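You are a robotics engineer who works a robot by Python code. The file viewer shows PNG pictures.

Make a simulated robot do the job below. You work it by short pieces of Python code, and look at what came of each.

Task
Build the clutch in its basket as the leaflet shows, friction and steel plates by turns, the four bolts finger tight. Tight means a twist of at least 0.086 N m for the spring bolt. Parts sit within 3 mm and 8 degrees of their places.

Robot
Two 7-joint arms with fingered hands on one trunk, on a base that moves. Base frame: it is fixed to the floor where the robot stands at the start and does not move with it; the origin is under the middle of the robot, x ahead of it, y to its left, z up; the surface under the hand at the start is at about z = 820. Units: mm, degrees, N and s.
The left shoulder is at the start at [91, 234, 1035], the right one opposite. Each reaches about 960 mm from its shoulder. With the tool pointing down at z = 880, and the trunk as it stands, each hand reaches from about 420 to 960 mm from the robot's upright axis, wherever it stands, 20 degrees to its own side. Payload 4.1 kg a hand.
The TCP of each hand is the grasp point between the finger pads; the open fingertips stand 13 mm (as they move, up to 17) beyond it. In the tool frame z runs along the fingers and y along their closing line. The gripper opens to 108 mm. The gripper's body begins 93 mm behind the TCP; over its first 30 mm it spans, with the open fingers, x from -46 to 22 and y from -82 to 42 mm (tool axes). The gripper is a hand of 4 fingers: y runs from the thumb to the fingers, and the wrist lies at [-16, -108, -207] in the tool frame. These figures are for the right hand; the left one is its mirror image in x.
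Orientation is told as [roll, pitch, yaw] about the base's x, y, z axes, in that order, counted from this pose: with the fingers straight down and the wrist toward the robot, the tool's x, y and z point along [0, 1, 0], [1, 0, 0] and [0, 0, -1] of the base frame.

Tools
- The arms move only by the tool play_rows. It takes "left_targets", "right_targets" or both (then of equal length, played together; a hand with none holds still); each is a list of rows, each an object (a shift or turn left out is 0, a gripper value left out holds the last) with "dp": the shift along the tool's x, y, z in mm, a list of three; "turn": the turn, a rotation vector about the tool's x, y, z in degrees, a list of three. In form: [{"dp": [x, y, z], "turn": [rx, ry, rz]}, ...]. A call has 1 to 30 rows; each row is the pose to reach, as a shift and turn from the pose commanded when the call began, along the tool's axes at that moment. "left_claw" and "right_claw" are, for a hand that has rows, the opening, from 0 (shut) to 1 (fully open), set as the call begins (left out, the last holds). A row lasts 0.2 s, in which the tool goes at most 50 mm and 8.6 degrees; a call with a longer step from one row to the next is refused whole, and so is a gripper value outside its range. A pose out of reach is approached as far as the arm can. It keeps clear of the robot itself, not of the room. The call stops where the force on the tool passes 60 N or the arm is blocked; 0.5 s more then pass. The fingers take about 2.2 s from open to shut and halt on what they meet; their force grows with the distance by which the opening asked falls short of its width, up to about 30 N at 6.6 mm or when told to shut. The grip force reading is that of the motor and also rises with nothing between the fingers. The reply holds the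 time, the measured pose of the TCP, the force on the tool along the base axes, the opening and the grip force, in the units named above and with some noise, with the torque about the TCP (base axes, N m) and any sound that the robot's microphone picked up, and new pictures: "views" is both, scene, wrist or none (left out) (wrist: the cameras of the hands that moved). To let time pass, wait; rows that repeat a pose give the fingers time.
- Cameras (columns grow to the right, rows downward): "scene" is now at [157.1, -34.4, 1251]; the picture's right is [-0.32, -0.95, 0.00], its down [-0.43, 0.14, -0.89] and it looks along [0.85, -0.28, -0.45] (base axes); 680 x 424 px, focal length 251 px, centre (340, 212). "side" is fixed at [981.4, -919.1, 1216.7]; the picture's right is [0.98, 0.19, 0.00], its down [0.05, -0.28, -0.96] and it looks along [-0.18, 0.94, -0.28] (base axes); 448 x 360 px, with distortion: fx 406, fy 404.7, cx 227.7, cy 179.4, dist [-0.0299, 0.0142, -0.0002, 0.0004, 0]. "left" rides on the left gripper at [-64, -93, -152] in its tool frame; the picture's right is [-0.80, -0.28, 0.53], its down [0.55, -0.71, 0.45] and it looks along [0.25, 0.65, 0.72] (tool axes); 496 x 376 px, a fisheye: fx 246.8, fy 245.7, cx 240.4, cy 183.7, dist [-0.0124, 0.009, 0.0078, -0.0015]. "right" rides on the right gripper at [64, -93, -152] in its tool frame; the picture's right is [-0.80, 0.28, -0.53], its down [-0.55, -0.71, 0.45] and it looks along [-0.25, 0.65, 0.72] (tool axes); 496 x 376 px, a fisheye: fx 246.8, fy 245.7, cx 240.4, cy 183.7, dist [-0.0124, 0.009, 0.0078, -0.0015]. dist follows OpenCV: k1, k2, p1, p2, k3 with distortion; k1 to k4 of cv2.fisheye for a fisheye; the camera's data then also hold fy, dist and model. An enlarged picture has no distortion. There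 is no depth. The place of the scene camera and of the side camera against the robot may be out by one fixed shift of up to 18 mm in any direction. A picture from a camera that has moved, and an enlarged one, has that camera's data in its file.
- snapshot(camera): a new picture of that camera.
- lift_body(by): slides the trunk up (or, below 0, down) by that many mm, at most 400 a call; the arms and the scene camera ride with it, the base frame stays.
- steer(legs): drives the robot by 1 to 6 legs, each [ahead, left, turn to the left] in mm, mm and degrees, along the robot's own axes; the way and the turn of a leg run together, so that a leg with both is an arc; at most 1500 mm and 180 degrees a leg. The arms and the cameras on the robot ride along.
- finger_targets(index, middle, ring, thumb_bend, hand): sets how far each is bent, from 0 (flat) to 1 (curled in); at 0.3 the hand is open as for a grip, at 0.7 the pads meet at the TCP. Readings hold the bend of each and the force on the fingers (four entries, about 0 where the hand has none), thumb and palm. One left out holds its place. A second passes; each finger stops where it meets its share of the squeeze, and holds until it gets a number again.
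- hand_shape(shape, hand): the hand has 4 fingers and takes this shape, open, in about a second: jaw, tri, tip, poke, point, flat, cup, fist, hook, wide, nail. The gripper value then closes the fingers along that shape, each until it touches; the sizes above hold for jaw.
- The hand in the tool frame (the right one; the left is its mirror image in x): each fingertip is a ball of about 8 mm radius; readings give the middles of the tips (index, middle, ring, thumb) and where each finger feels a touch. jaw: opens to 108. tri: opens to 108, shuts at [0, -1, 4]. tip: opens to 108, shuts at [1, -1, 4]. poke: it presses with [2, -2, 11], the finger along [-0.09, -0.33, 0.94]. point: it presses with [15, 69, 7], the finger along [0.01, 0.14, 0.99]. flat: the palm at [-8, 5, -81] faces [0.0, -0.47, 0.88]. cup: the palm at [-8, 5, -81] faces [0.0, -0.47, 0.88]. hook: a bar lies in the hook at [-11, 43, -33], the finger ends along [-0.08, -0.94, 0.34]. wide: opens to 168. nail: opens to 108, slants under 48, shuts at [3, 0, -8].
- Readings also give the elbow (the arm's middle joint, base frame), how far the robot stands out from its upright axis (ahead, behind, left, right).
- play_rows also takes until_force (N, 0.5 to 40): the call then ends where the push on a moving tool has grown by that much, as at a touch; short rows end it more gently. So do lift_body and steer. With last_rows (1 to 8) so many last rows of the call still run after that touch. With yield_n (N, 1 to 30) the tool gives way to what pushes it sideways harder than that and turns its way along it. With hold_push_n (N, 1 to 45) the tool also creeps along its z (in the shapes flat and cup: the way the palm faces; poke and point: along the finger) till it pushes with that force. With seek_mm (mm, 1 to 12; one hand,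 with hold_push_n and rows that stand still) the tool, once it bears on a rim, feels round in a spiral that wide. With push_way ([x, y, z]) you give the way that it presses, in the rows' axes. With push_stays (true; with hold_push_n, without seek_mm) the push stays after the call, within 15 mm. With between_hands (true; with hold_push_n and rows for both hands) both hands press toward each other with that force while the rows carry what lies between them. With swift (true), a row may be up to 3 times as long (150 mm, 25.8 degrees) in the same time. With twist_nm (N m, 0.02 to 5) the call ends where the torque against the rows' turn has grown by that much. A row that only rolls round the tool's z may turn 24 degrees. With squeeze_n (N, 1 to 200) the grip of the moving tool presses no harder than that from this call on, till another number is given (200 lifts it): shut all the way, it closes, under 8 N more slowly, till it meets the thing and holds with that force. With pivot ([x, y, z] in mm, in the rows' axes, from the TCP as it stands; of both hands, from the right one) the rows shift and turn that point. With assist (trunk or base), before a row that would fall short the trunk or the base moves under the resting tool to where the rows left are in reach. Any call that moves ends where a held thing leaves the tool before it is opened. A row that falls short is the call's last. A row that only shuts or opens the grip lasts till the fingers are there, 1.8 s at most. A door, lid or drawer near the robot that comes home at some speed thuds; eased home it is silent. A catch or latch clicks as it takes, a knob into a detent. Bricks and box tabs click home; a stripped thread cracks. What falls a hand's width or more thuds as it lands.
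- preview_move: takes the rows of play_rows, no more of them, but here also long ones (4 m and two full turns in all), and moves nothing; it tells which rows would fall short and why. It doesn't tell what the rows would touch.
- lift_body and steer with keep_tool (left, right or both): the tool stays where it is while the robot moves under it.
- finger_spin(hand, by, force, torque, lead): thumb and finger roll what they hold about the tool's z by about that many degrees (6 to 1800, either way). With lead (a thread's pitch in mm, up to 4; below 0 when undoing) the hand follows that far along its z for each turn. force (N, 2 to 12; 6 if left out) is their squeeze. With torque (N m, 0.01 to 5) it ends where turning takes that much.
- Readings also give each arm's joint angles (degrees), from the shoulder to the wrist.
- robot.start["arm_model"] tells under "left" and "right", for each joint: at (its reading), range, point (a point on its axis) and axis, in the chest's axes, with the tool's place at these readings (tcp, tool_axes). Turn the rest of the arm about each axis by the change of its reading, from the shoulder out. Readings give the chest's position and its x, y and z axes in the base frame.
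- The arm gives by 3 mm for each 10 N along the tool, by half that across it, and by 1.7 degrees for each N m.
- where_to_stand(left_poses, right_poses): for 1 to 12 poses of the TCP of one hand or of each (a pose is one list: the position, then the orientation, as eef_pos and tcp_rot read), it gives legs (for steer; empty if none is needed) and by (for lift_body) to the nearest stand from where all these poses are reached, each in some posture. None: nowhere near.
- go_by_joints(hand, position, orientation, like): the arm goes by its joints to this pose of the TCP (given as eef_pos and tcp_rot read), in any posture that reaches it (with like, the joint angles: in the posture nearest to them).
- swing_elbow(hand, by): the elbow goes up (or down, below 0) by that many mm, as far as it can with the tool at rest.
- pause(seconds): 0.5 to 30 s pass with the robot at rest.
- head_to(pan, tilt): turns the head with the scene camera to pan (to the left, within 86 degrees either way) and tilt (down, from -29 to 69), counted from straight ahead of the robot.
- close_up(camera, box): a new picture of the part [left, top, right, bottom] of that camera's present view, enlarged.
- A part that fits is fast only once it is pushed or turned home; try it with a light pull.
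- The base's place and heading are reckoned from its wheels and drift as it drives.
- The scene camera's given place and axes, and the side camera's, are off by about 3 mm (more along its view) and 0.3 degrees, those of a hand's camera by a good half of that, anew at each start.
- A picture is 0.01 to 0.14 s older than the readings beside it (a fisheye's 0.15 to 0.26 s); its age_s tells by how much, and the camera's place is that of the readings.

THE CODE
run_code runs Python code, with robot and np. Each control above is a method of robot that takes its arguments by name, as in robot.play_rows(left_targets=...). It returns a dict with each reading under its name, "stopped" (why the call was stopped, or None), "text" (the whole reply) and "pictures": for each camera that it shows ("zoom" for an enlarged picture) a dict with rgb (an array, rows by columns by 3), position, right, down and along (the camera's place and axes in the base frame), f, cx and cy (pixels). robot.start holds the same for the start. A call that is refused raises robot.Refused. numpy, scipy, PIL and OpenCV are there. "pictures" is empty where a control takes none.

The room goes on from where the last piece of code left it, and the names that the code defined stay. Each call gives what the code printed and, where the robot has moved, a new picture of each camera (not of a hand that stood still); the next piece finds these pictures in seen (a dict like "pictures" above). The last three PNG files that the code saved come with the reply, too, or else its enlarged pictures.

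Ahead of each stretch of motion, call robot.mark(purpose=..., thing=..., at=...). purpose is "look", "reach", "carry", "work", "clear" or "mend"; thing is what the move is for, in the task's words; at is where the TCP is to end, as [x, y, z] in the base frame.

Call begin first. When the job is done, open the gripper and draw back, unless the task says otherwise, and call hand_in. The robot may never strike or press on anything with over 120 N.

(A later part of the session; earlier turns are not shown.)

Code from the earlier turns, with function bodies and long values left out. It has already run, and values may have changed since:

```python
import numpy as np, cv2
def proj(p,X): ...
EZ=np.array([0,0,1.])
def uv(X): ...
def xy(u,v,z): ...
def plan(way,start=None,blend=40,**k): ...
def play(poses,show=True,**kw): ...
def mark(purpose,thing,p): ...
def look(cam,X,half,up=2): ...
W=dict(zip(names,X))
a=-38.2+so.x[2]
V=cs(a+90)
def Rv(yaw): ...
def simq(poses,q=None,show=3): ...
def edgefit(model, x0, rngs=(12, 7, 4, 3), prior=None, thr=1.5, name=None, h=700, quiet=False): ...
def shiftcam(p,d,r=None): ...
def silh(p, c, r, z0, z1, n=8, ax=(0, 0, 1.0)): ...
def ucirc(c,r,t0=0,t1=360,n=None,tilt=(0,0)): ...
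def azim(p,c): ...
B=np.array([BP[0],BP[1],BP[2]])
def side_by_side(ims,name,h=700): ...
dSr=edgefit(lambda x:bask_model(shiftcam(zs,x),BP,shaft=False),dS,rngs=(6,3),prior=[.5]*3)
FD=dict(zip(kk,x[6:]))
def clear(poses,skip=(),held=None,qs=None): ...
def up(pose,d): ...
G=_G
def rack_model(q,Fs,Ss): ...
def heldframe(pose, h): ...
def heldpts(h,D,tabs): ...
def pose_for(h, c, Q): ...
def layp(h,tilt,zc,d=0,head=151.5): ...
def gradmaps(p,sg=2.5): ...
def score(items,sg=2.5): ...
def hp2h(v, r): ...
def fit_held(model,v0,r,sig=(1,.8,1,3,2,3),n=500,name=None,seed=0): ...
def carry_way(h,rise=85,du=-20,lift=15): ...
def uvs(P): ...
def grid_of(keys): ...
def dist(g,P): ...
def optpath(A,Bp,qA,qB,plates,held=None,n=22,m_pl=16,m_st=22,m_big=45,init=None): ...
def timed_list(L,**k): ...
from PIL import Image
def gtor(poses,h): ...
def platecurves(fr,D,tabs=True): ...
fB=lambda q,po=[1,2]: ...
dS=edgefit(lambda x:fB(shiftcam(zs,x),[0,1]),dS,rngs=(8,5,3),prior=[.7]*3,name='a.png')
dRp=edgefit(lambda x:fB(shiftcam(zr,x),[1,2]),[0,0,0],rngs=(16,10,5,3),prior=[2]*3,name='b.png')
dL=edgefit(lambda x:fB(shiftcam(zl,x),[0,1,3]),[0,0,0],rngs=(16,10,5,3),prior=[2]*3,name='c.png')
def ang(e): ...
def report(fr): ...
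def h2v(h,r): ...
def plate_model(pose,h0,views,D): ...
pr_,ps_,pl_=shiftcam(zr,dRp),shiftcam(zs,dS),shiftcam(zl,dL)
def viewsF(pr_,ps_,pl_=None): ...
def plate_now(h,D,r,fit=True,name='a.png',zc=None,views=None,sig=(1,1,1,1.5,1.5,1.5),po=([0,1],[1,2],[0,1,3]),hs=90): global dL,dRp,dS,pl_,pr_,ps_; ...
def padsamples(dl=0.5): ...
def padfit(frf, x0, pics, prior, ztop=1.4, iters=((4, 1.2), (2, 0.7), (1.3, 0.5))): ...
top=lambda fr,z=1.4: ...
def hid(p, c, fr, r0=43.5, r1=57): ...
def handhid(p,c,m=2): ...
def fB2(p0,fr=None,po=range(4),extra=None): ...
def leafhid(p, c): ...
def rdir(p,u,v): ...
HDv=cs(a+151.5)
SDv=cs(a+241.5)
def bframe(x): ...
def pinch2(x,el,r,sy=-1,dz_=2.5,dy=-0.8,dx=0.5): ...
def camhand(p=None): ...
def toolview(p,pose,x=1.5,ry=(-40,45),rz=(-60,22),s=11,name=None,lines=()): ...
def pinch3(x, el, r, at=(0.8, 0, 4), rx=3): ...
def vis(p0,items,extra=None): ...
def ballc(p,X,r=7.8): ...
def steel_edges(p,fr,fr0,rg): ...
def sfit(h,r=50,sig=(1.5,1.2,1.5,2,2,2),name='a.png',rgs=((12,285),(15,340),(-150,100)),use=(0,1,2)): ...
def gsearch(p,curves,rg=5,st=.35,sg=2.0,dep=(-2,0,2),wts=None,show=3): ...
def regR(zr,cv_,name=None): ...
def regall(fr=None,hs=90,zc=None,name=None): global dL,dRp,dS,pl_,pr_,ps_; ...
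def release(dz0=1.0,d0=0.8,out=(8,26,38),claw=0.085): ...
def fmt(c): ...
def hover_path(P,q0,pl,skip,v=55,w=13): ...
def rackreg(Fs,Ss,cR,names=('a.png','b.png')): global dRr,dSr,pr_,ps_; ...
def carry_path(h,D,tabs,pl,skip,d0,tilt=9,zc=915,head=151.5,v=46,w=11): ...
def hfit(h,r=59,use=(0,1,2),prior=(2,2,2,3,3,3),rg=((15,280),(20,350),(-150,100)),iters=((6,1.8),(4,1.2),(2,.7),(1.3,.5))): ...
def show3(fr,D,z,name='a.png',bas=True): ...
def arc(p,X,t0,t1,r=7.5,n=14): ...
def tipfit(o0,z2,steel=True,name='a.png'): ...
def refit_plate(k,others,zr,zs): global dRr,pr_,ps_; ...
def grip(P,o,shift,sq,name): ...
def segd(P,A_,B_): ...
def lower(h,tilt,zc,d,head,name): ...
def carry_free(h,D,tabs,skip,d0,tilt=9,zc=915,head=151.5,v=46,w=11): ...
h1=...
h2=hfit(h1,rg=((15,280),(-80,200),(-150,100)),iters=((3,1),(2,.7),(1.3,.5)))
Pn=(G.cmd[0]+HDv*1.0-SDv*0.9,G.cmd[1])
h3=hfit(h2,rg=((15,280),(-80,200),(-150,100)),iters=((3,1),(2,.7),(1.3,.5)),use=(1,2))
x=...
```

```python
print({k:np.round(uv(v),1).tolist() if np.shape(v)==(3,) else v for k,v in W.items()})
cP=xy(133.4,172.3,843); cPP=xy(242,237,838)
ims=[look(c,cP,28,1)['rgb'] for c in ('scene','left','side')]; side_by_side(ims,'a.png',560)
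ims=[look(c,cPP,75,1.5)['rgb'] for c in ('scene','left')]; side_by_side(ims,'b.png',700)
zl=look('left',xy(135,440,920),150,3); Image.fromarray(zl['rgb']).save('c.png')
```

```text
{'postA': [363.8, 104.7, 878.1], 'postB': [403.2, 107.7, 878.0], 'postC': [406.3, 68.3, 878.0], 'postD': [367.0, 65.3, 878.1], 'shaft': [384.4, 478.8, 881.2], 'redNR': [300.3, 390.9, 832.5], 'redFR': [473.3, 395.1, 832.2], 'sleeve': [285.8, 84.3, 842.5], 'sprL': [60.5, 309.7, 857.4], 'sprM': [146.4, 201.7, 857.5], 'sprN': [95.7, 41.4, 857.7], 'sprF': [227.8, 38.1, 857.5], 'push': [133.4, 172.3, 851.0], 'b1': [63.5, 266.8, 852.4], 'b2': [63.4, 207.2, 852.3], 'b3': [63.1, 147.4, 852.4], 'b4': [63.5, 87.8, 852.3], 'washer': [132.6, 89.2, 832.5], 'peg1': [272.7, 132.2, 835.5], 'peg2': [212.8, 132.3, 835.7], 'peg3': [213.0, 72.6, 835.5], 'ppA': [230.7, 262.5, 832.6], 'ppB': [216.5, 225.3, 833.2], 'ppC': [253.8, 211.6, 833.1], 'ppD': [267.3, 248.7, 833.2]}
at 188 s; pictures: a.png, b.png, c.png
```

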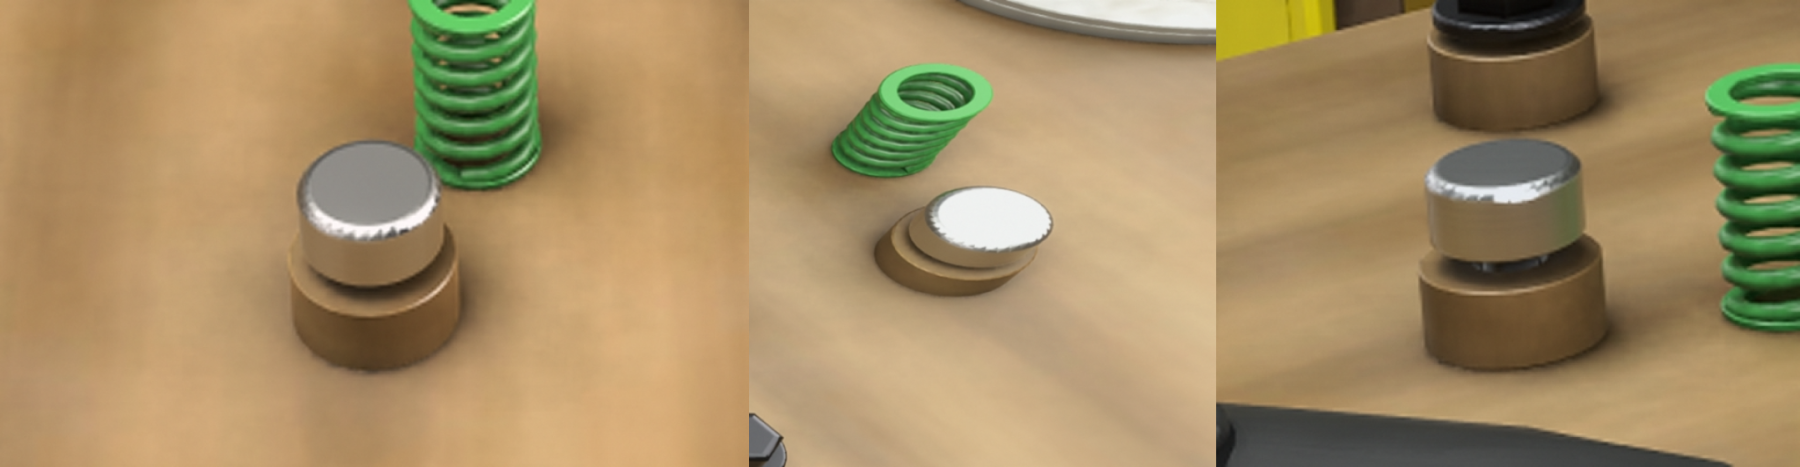

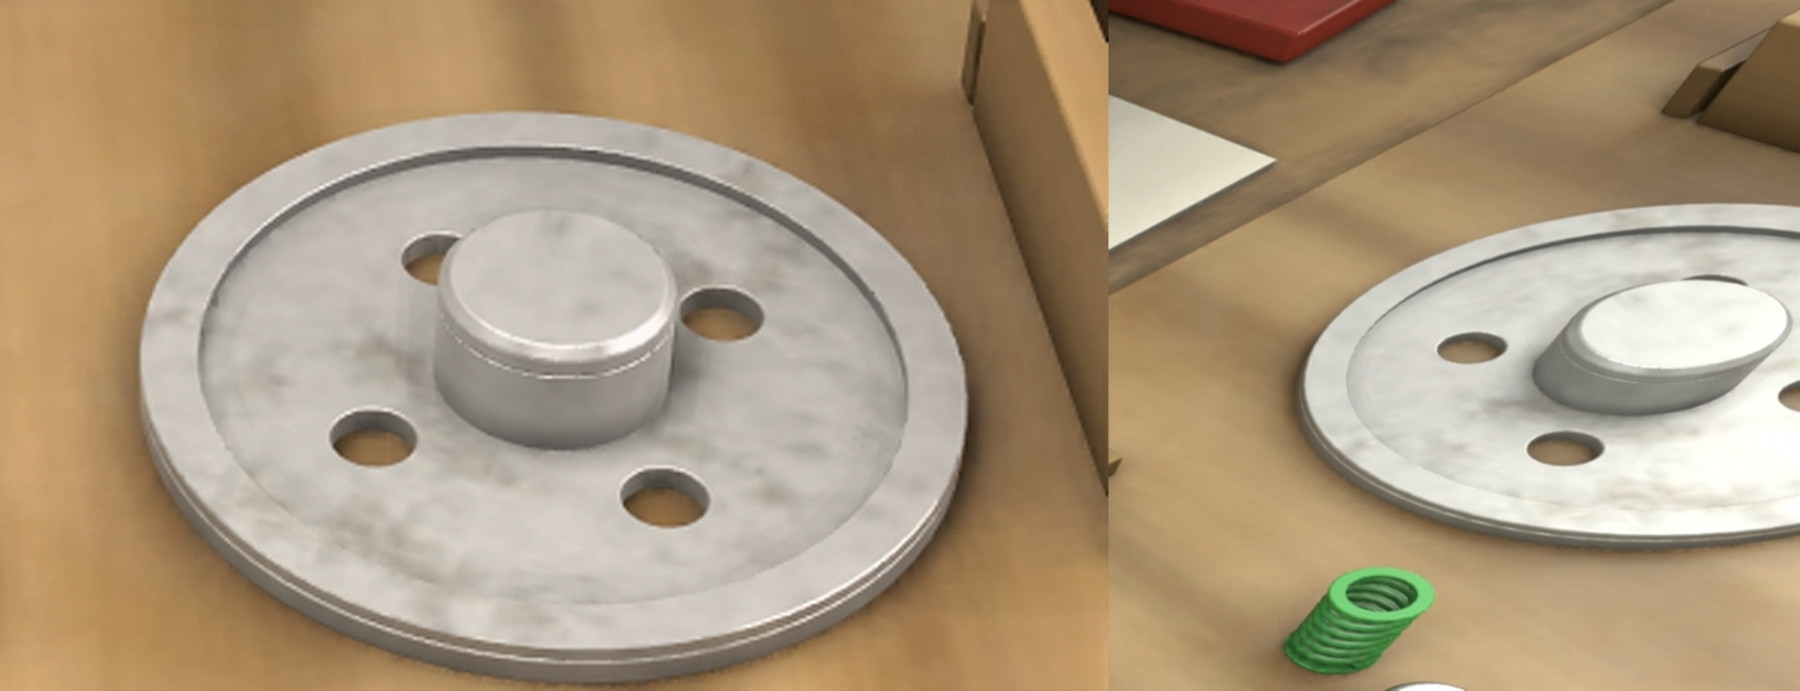

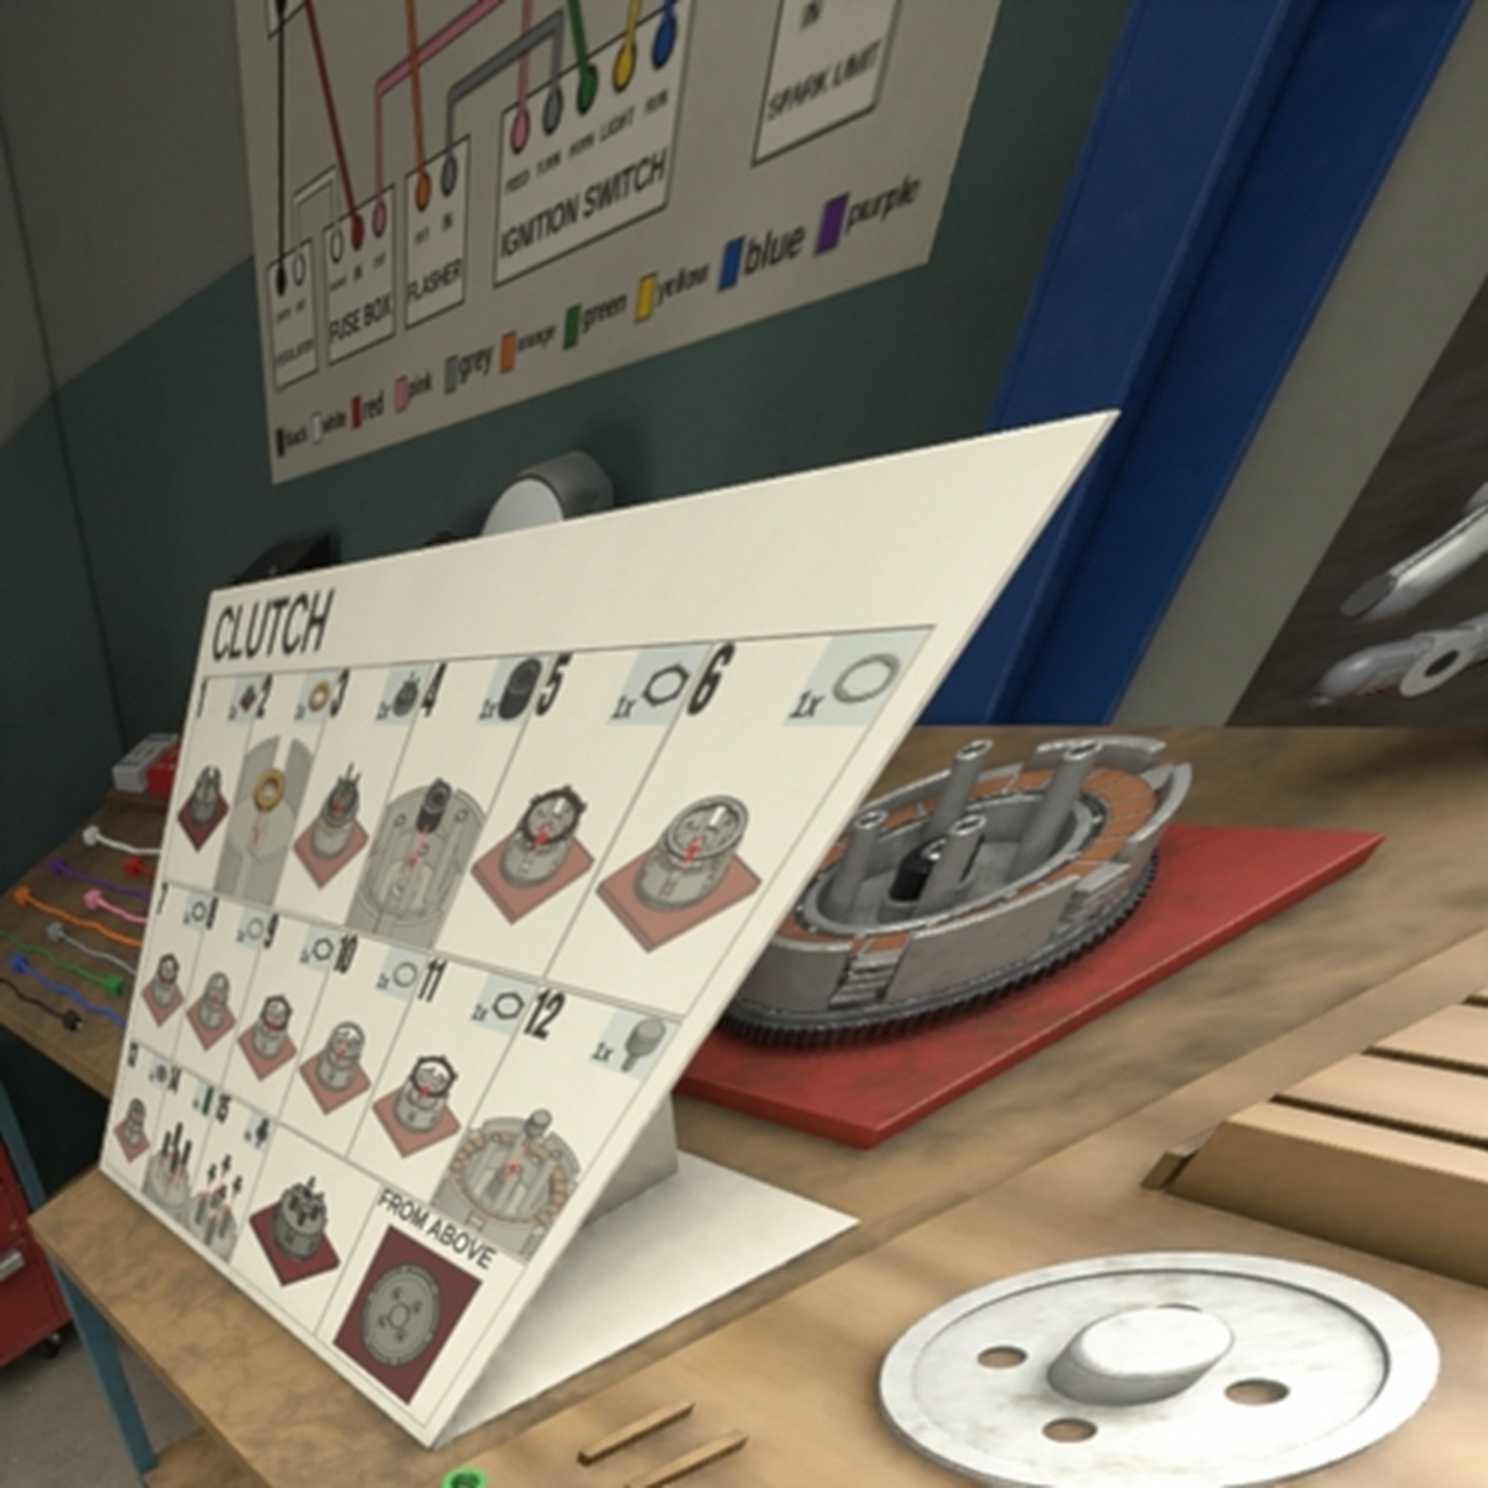

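```python
zd=look('side',cP,18,2.5); zs=shiftcam(look('scene',cP,18,2),dSr); zl=shiftcam(look('left',cP,20,2),dL)
def cyl_edges(p,c,r,ztop,zbot,ch=0.0,bottom=True):
    A0=azim(p,c)-a if False else ang(p['position']-c); out=[ucirc(np.r_[c[:2],ztop-ch*.4],r-ch*.45,A0+115,A0+245,14)]+silh(p,np.r_[c[:2],0],r,zbot+.7,ztop-ch-.7,6)
    if bottom: out.append(ucirc(np.r_[c[:2],zbot],r,A0-65,A0+65,14))
    return out
def pushmodel(x):
    c=xy(x[0],x[1],0); out=[]
    for p in (zd,zs): out+=[(p,c_) for c_ in cyl_edges(p,c,x[2],x[3],x[4],1.2)]
    return out
xP=edgefit(pushmodel,[133.4,172.3,9,851,843],rngs=(14,8,4),name='a.png')
im=np.clip((zd['rgb']/255.)**.6*255,0,255).astype(np.uint8); Image.fromarray(im).save('b.png'); print(zd['f']/np.linalg.norm(zd['position']-cP))
zr=shiftcam(look('right',B,14,2),dRp[:3],dRp[3:]); zs2=shiftcam(look('scene',B,14,1.5),dS)
ims=[]
for p in (zr,zs2):
    im=p['rgb'].copy()
    for r_ in (3,4,6.5): cv2.polylines(im,[np.round(proj(p,ucirc(B,r_,0,360,60))*16).astype(np.int32)],False,(255,0,255),1,cv2.LINE_AA,4)
    ims.append(im)
side_by_side(ims,'c.png',650)
```

```text
fit [133.28 172.09   9.05 851.1  843.02] med 0.71 n 57
15.597909875896882
at 188 s; pictures: a.png, b.png, c.png
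```

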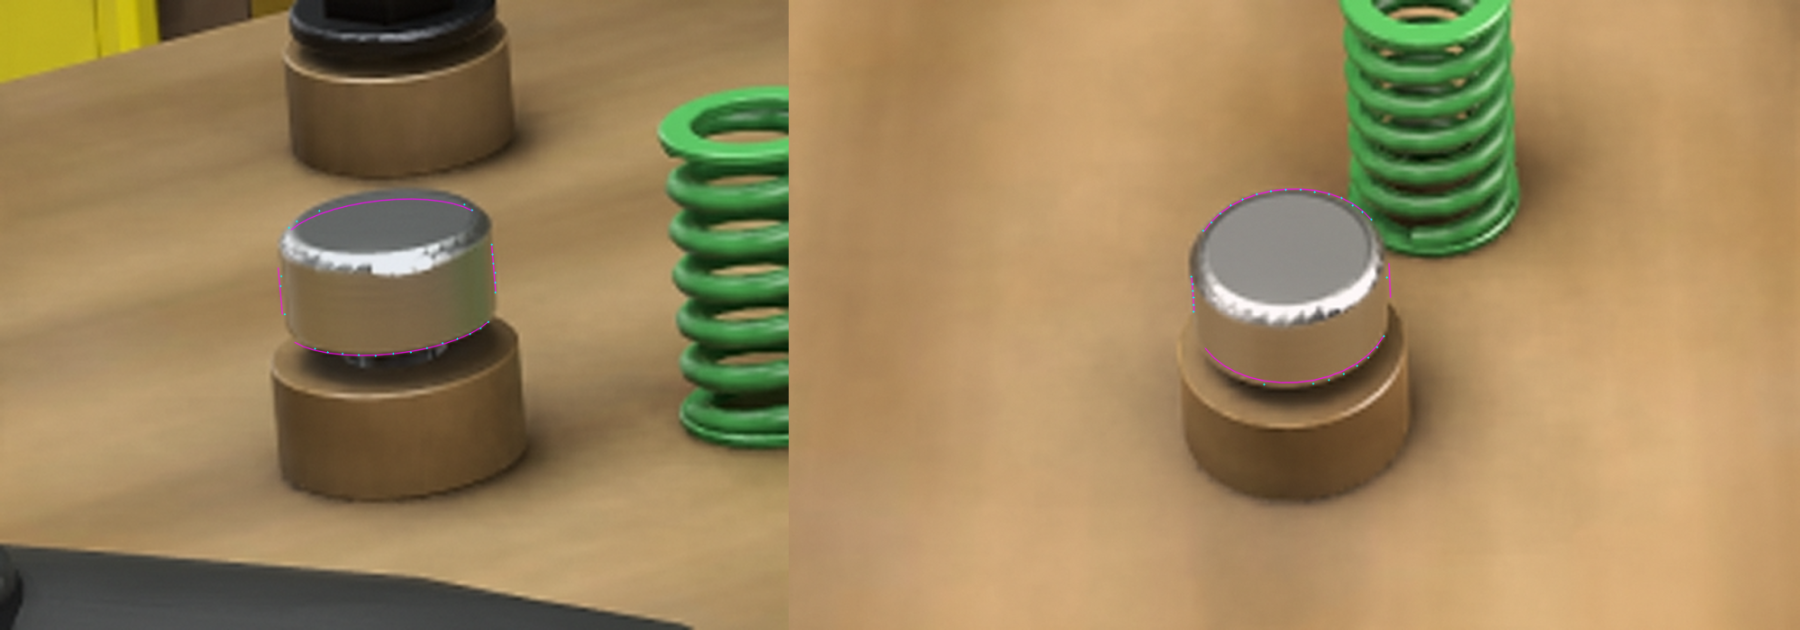

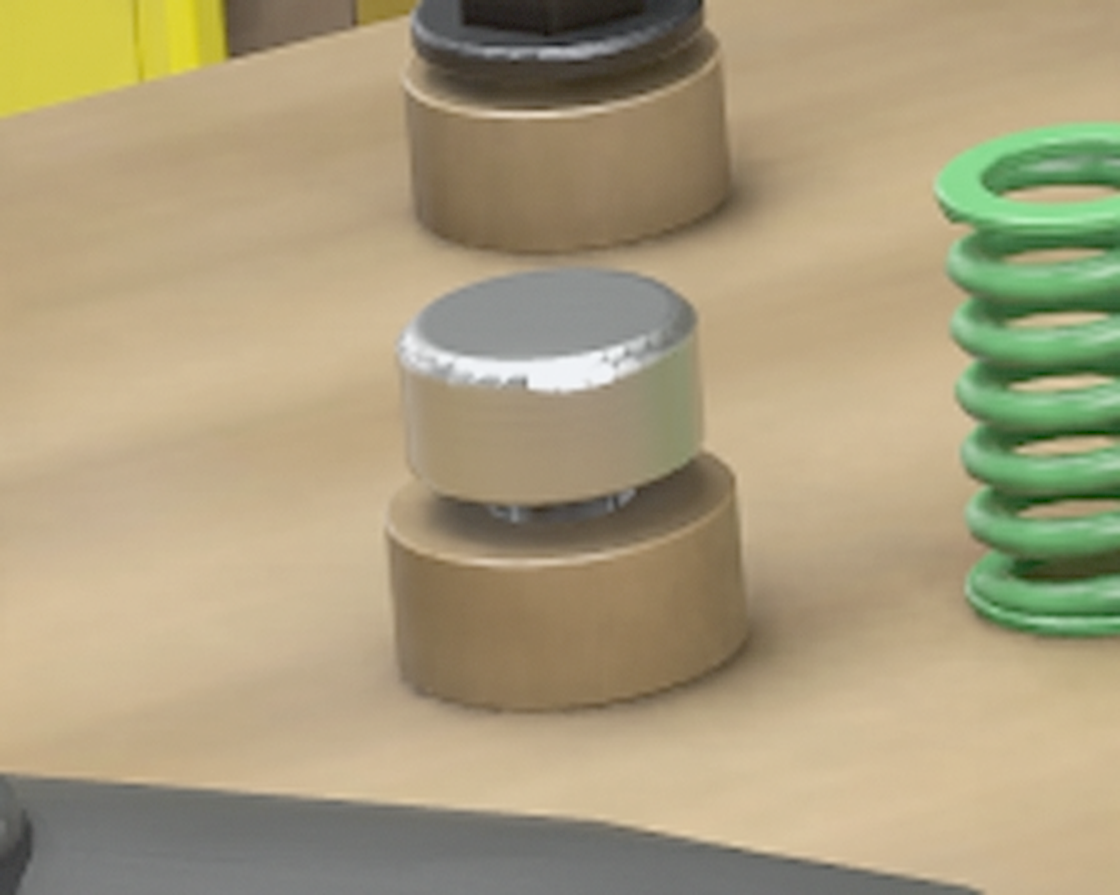

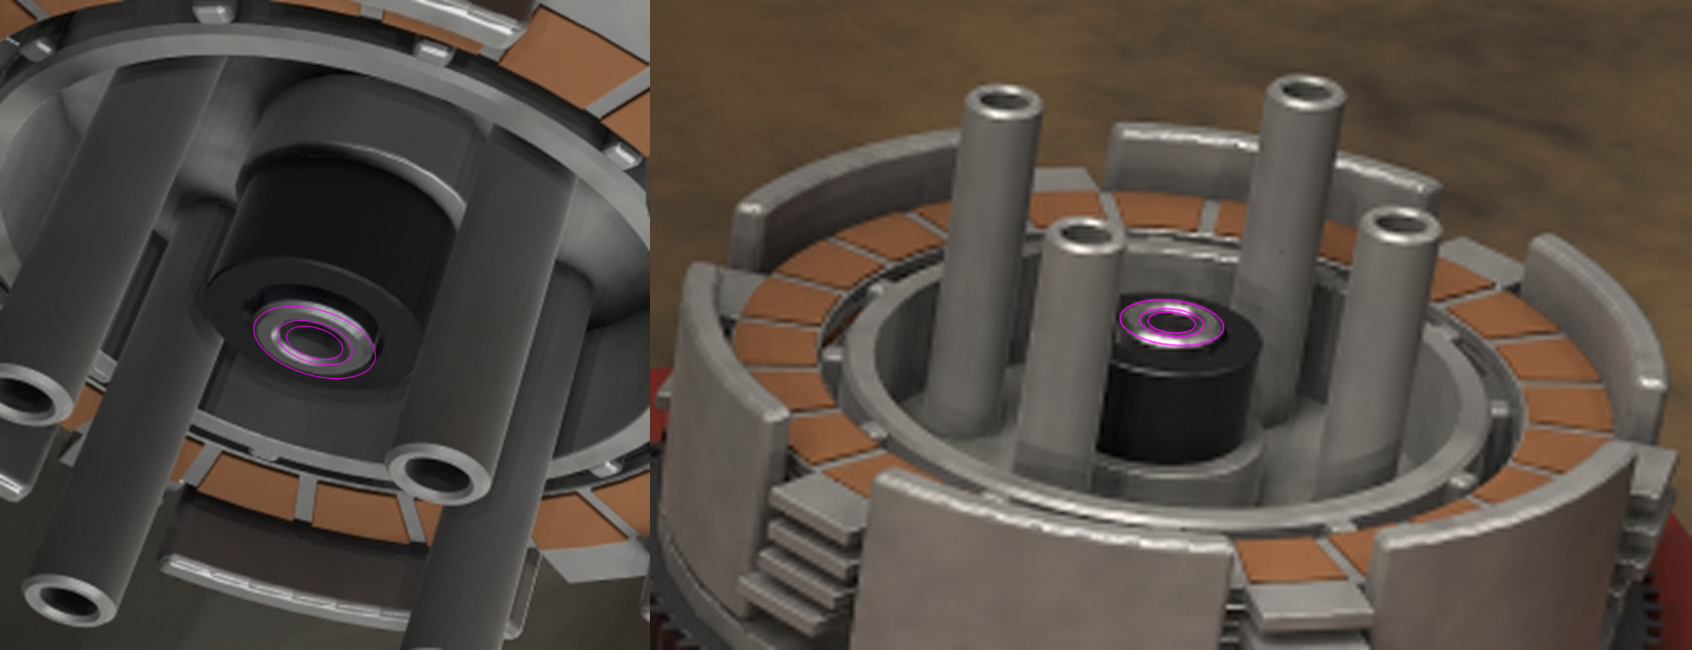

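```python
q=np.array(G.r['right_joint angles'],float)
print(robot.start['arm_model']['right'].keys() if isinstance(robot.start['arm_model']['right'],dict) else '')
for nm,X in (('push',xy(133.3,172.1,852)),('pp',xy(242,237,846)),('B',np.r_[B[:2],905]),('sprL',xy(60.5,309.7,850)),('sprN',xy(95.7,41.4,850)),('sprF',xy(227.8,38.1,850)),('b1',xy(63.5,266.8,852)),('b4',xy(63.5,87.9,852))):
    for yaw in ((60,75,90,100,110) if nm=='B' else (60,90,105,120,135)):
        o=simq([(X,Rv(yaw))]*6,np.array([70,60,-50,70,-60,85,-140.]),show=0)[-1]
        print(nm,yaw,o[0].round().astype(int),'elb',o[1].round().astype(int),'wr',o[2].round().astype(int),round(o[3],1))
```

```text
dict_keys(['at', 'range', 'point', 'axis', 'slides', 'tcp', 'tool_axes'])
push 60 [  96   37  -78  104 -112  104  -61] elb [ 419  102 1117] wr [  93   70 1059] 0.0
push 90 [  91   45  -73  113 -118   89  -88] elb [ 478   91 1103] wr [ 150   64 1059] 0.0
push 105 [  87   49  -70  114 -118   81 -104] elb [ 508   83 1087] wr [ 177   72 1059] 0.0
push 120 [  82   52  -66  113 -115   72 -123] elb [ 534   74 1067] wr [ 202   86 1059] 0.0
push 135 [  76   53  -61  110 -109   66 -144] elb [ 550   66 1039] wr [ 221  107 1059] 0.0
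pp 60 [  89   52  -76  105 -117   97  -76] elb [ 525   74 1102] wr [ 202  135 1053] 0.0
pp 90 [  82   60  -69  110 -119   80 -105] elb [ 579   47 1083] wr [ 258  129 1053] 0.0
pp 105 [  77   63  -64  109 -116   71 -123] elb [ 601   33 1065] wr [ 286  137 1053] 0.0
pp 120 [  71   64  -59  106 -109   65 -144] elb [ 616   22 1042] wr [ 310  151 1053] 0.0
pp 135 [  66   63  -54  102  -99   62 -167] elb [ 621   17 1017] wr [ 330  172 1053] 0.0
B 60 [  90   48  -75   48 -113   74 -124] elb [ 500   83 1105] wr [ 344  377 1112] 0.0
B 75 [  87   52  -71   51 -110   68 -140] elb [ 524   75 1093] wr [ 372  370 1112] 0.0
B 90 [  84   53  -65   50 -103   64 -159] elb [ 539   71 1078] wr [ 401  371 1112] 0.0
B 100 [  82   53  -64   47  -96   61 -172] elb [ 542   69 1071] wr [ 419  375 1112] 4.2
B 110 [  81   52  -61   43  -90   62 -172] elb [ 538   72 1062] wr [ 437  384 1113] 60.4
sprL 60 [  99   24  -82   68 -114   92  -81] elb [ 332  105 1110] wr [  20  208 1057] 0.0
sprL 90 [  94   32  -77   78 -117   77 -106] elb [ 393  107 1098] wr [  77  201 1057] 0.0
sprL 105 [  90   35  -74   80 -115   70 -122] elb [ 420  107 1081] wr [ 104  209 1057] 0.0
sprL 120 [  86   37  -69   79 -111   64 -141] elb [ 439  105 1058] wr [ 129  224 1057] 0.0
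sprL 135 [  81   37  -64   76 -103   61 -164] elb [ 448  104 1032] wr [ 149  245 1057] 0.0
sprN 60 [  99   25  -77  116 -103  113  -38] elb [ 338  104 1117] wr [  56  -60 1057] 0.0
sprN 90 [  96   33  -73  126 -114  102  -65] elb [ 391  105 1113] wr [ 112  -67 1057] 0.0
sprN 105 [  93   37  -71  129 -117   94  -80] elb [ 426  103 1105] wr [ 139  -59 1057] 0.0
sprN 120 [  89   42  -68  130 -118   85  -97] elb [ 463   97 1089] wr [ 164  -44 1057] 0.0
sprN 135 [  84   46  -64  129 -116   77 -117] elb [ 496   90 1063] wr [ 184  -24 1057] 0.0
sprF 60 [  91   45  -73  135 -105  115  -41] elb [ 478   91 1103] wr [ 188  -64 1057] 0.0
sprF 90 [  86   55  -66  142 -115  101  -73] elb [ 546   65 1093] wr [ 244  -70 1057] 0.0
sprF 105 [  81   61  -62  143 -116   91  -91] elb [ 586   42 1084] wr [ 272  -62 1057] 0.0
sprF 120 [  75   66  -57  142 -114   79 -111] elb [ 622   16 1067] wr [ 296  -48 1057] 0.0
sprF 135 [  68   70  -52  139 -108   70 -133] elb [ 647   -7 1046] wr [ 316  -27 1057] 0.0
b1 60 [  99   26  -81   78 -113   96  -75] elb [ 345  105 1116] wr [  23  165 1059] 0.0
b1 90 [  94   34  -77   88 -117   81  -99] elb [ 405  105 1104] wr [  80  159 1059] 0.0
b1 105 [  91   38  -74   89 -117   73 -115] elb [ 433  104 1088] wr [ 107  166 1059] 0.0
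b1 120 [  86   40  -69   89 -113   66 -134] elb [ 454  102 1064] wr [ 132  181 1059] 0.0
b1 135 [  81   40  -64   86 -106   62 -156] elb [ 467   99 1037] wr [ 152  202 1059] 0.0
b4 60 [ 100   24  -78  106 -106  109  -47] elb [ 328  102 1123] wr [  23  -14 1059] 0.0
b4 90 [  97   32  -75  116 -115   97  -72] elb [ 382  105 1118] wr [  80  -20 1059] 0.0
b4 105 [  94   36  -73  119 -118   89  -87] elb [ 415  104 1107] wr [ 107  -12 1059] 0.0
b4 120 [  90   40  -69  120 -118   81 -104] elb [ 448  101 1087] wr [ 132    2 1059] 0.0
b4 135 [  85   43  -66  119 -115   73 -123] elb [ 476   96 1062] wr [ 152   23 1059] 0.0
at 188 s; pictures: none, as the robot has not moved
```

```python
GONE=('F1','F2','F3','F4','S3','S2','S1')
def vgrip(c,yaw,at=(1.2,-0.9,4.3)):
    R=Rv(yaw); return np.array(c)-R@np.array(at),R
PP_=vgrip(xy(133.3,172.1,847.6),112)
q=np.array(G.r['right_joint angles'],float); pre=up(PP_,45) if False else (PP_[0]+EZ*45,PP_[1])
qP=simq([pre]*6,np.array([84,50,-68,112,-116,77,-113.]),show=0)[-1][0]
A=(G.cmd[0]+EZ*25-HDv*2,G.cmd[1]); qA=simq([A]*4,q,show=0)[-1][0]
path=optpath(A,pre,qA,qP,[],None,m_st=35,m_big=50,init=[np.r_[EZ*40-V*20,EZ*50-V*30,EZ*50-V*30,EZ*35-V*10,0,0,0,0,0]])
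poses=plan([A]+path[20::20]+[pre,PP_],blend=15,v=46,w=8.4,acc=13,v1=5)
o=simq(poses,show=3); print(len(poses),fmt(clear(poses,skip=GONE,qs=[x[0] for x in o])))
print(np.array([uv(p) for p,R in poses]).round().tolist())
```

```text
cost 4535 viol 1.1
q [ 60  62 -37  46 -71  80 -64] elb [628.   9. 990.] wr [ 622.  332. 1065.] e 0.0 sw -65
q [ 60  65 -39  60 -76  82 -72] elb [ 641.   -2. 1004.] wr [ 568.  308. 1097.] e 0.0 sw -69
q [ 62  66 -40  73 -82  83 -82] elb [ 643.   -3. 1018.] wr [ 499.  277. 1122.] e 0.0 sw -72
q [ 66  66 -42  85 -89  83 -91] elb [ 635.    5. 1031.] wr [ 424.  239. 1137.] e 0.0 sw -75
q [  71   63  -46   95  -96   84 -100] elb [ 615.   24. 1043.] wr [ 348.  195. 1141.] e 0.0 sw -78
q [  75   58  -50  104 -104   84 -108] elb [ 581.   48. 1052.] wr [ 275.  147. 1132.] e 0.0 sw -81
q [  81   51  -55  111 -113   85 -116] elb [ 533.   74. 1061.] wr [ 205.   93. 1110.] e 0.0 sw -86
q [  78   48  -59  114 -120   83 -117] elb [ 522.   80. 1037.] wr [ 190.   79. 1059.] e 0.0 sw -87
22 {'ha/table': (9.8, 21), 'ha/basket': (34.9, 0), 'ha/parts': (-7.1, 21)}
[[470.0, 431.0, 917.0], [457.0, 418.0, 925.0], [439.0, 402.0, 929.0], [421.0, 385.0, 933.0], [402.0, 369.0, 936.0], [384.0, 353.0, 938.0], [366.0, 338.0, 939.0], [348.0, 323.0, 940.0], [330.0, 308.0, 940.0], [312.0, 293.0, 939.0], [293.0, 279.0, 938.0], [275.0, 265.0, 936.0], [257.0, 253.0, 933.0], [239.0, 241.0, 930.0], [222.0, 229.0, 926.0], [204.0, 217.0, 921.0], [185.0, 205.0, 915.0], [167.0, 194.0, 909.0], [148.0, 182.0, 902.0], [134.0, 174.0, 887.0], [134.0, 173.0, 863.0], [134.0, 173.0, 852.0]]
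at 188 s; pictures: none, as the robot has not moved
```

```python
def descend(P,hs): return [(P[0]+EZ*h,P[1]) for h in hs]
poses=plan([A]+path[20::20]+[pre,(PP_[0]+EZ*30,PP_[1])],blend=15,v=46,w=11,acc=13,v1=16)+descend(PP_,(18,9,3,0))
print(np.array([uv(p) for p,R in poses[-8:]]).round().tolist())
mark('reach','push piece',PP_[0])
r=play(poses,swift=True,right_claw=0.26)
c_=xy(133.3,172.1,850); zd=look('side',c_,30,2); zs=shiftcam(look('scene',c_,30,1.5),dSr); zl=shiftcam(look('left',c_,30,1.5),dL)
side_by_side([zd['rgb'],zs['rgb'],zl['rgb']],'a.png',500); print(uv(PP_[0]))
```

```text
[[180.0, 202.0, 913.0], [157.0, 188.0, 905.0], [139.0, 176.0, 899.0], [134.0, 173.0, 882.0], [134.0, 173.0, 870.0], [134.0, 173.0, 861.0], [134.0, 173.0, 855.0], [134.0, 173.0, 852.0]]
t 193.3 stop None | uv [134.98 173.1  852.8 ] rpy [ -0.1   -0.1  111.89] F [0.1, 0.2, -0.3] M [-0.01, 0.02, -0.02] w 28.5 ff [0.0, 0.0, 0.1, 0.1, 0.1, 0.0]
   tips [[0.5, 20.8, 3.7], [-10.3, -3.7, -51.5], [-27.0, -8.8, -60.0], [-1.3, -21.8, 3.5]] q [78.9, 48.6, -58.9, 114.8, -119.2, 83.4, -116.0] elb [ 520.   77. 1038.] chest z 1016.5
   >> right joints allow a turn about the tool's z of: [330.0, -40.0]
[134.08 173.38 851.9 ]
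at 193 s; pictures: scene, right, side, a.png
```

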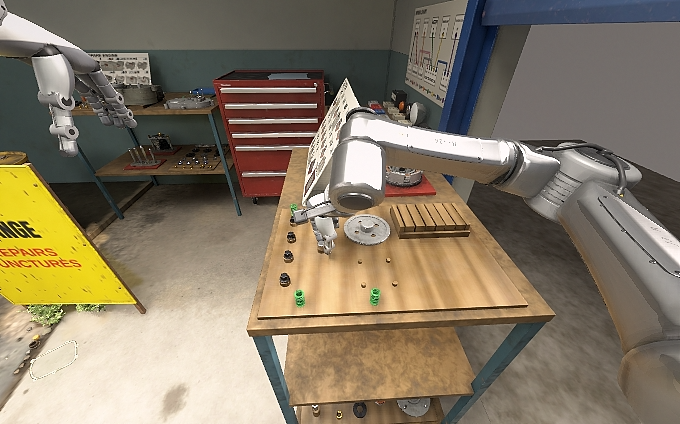

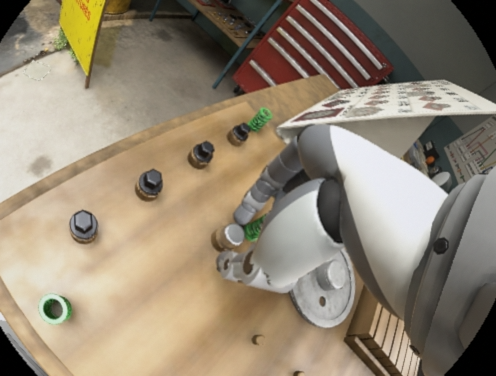

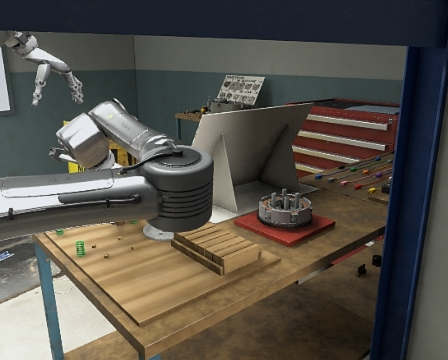

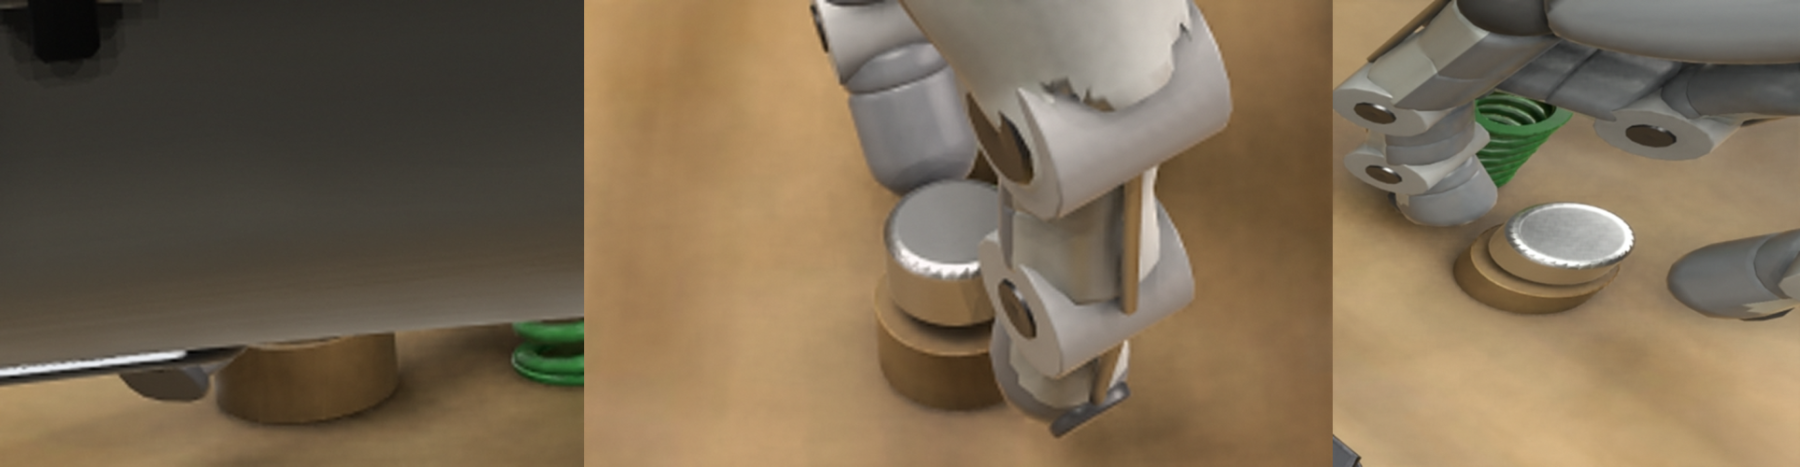

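```python
def overlay(p,curves,col=(255,0,255)):
    im=p['rgb'].copy()
    for c in curves: cv2.polylines(im,[np.round(proj(p,c)*16).astype(np.int32)],False,col,1,cv2.LINE_AA,4)
    return im
def tipsfit(views,o0,tips=None,name='a.png',rngs=(14,8,4),r=7.4):
    t=np.array(G.r['right_fingertips']) if tips is None else tips; W_=lambda k,o:G.cmd[0]+G.cmd[1]@(np.array([t[k,0],t[k,1],4.2 if k==0 else 3.4])+o)
    return edgefit(lambda o:[(p,arc(p,W_(k,o),t0,t1,r)) for p,k,t0,t1 in views],o0,rngs=rngs,prior=[1.5]*3,name=name,h=550)
c0=xy(133.28,172.09,0); cvs=lambda p:cyl_edges(p,c0,9.05,851.1,843,1.2)
zr=look('right',c_,30,1.5)
def reg2(p,cv,x0=None,rngs=(10,5,3)):
    x=edgefit(lambda x:[(shiftcam(p,x[0]*p['right']+x[1]*p['down']),c) for c in cv],[0,0] if x0 is None else x0,rngs=rngs,prior=[3,3],quiet=True); print('reg2',x.round(2)); return shiftcam(p,x[0]*p['right']+x[1]*p['down'])
zs_=reg2(zs,vis(zs,[(0,c) for c in cvs(zs)])); zl_=reg2(zl,[cvs(zl)[0],cvs(zl)[-1]],rngs=(20,10,4)); zr_=reg2(zr,[cvs(zr)[0],cvs(zr)[-1]],rngs=(25,10,4))
t=np.array(G.r['right_fingertips']); T_=[G.cmd[0]+G.cmd[1]@np.array([t[k,0],t[k,1],z]) for k,z in ((0,4.2),(3,3.4))]
side_by_side([overlay(p,cvs(p)+[ballc(p,X,7.4) for X in T_]) for p in (zs_,zl_,zr_)],'a.png',560)
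```

```text
reg2 [-0.14 -0.46]
reg2 [4.03 0.1 ]
reg2 [-1.23 -0.48]
at 193 s; pictures: a.png
```

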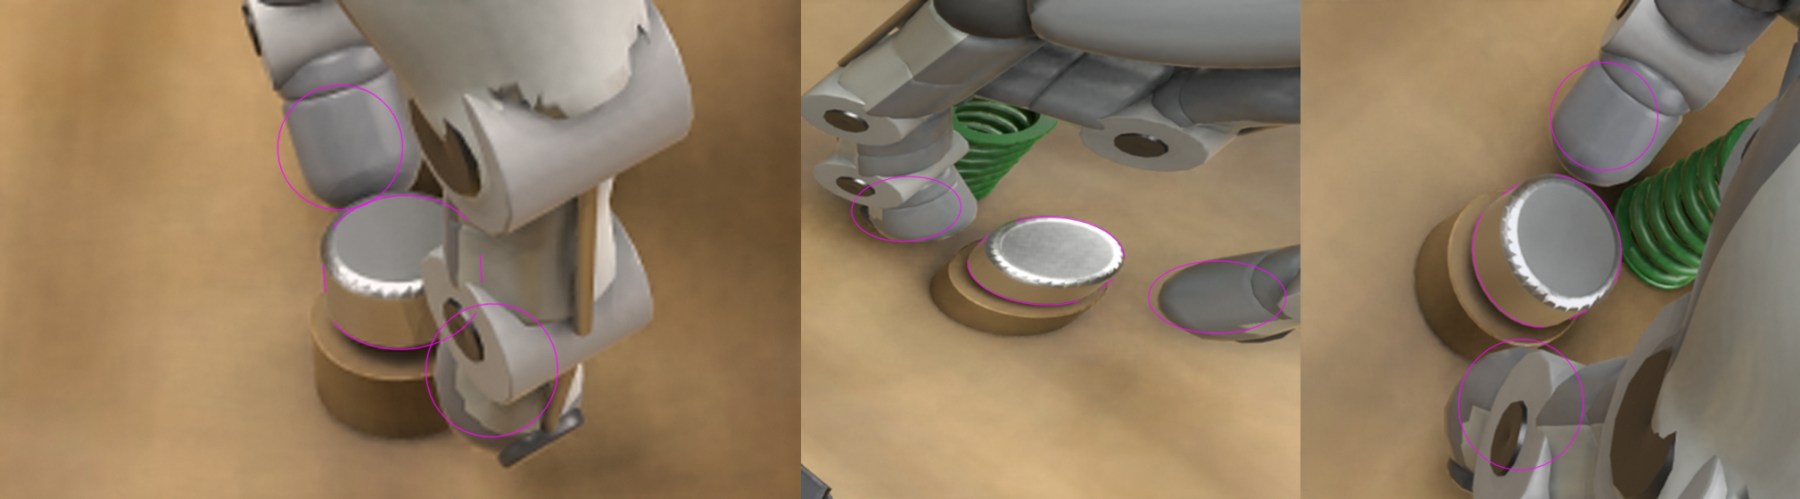

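```python
o=tipsfit([(zs_,0,115,175),(zs_,0,0,40),(zs_,3,110,170),(zl_,0,-10,90),(zl_,3,120,230),(zr_,0,100,190)],[-1.3,-1.3,.5])
```

```text
fit [-1.41 -1.3   1.95] med 0.89 n 60
at 193 s; pictures: a.png
```

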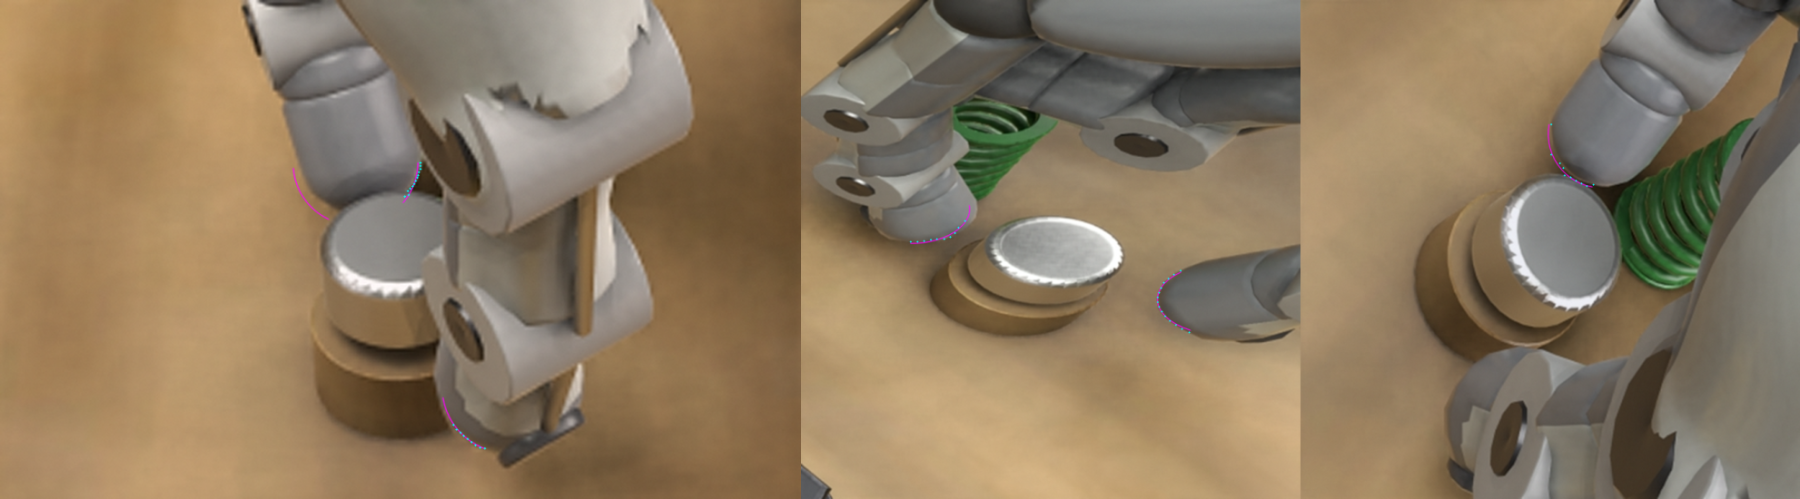

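```python
Pc=(G.cmd[0]+G.cmd[1]@np.array([2.3,1.1,-1.3]),G.cmd[1])
r=play([Pc],show=False)
r=play([Pc]*3,right_claw=0,squeeze_n=12)
zs=shiftcam(look('scene',c_,30,1.5),dSr); zl=shiftcam(look('left',c_,30,1.5),dL); zr=look('right',c_,30,1.5)
side_by_side([zs['rgb'],zl['rgb'],zr['rgb']],'a.png',560)
```

```text
t 195.7 stop None | uv [131.42 173.17 851.4 ] rpy [ -0.1   -0.1  111.89] F [0.6, 0.2, 0.4] M [0.01, 0.05, -0.04] w 15.0 ff [10.9, 0.0, 0.0, 0.1, 10.5, 0.0]
   tips [[1.9, 12.8, 3.9], [-9.1, -3.0, -59.0], [-26.6, -6.8, -68.0], [0.1, -14.8, 3.0]] q [79.1, 48.2, -58.9, 114.5, -119.2, 83.6, -115.9] elb [ 518.   79. 1040.] chest z 1016.5
   >> right_mean force: [0.18, 0.2, 0.21] | right_touch: [[1.0, 9.9, 3.1], -, -, [-0.1, -8.5, 3.7]] | right joints allow a turn about the tool's z of: [330.0, -40.0]
at 196 s; pictures: scene, right, side, a.png
```

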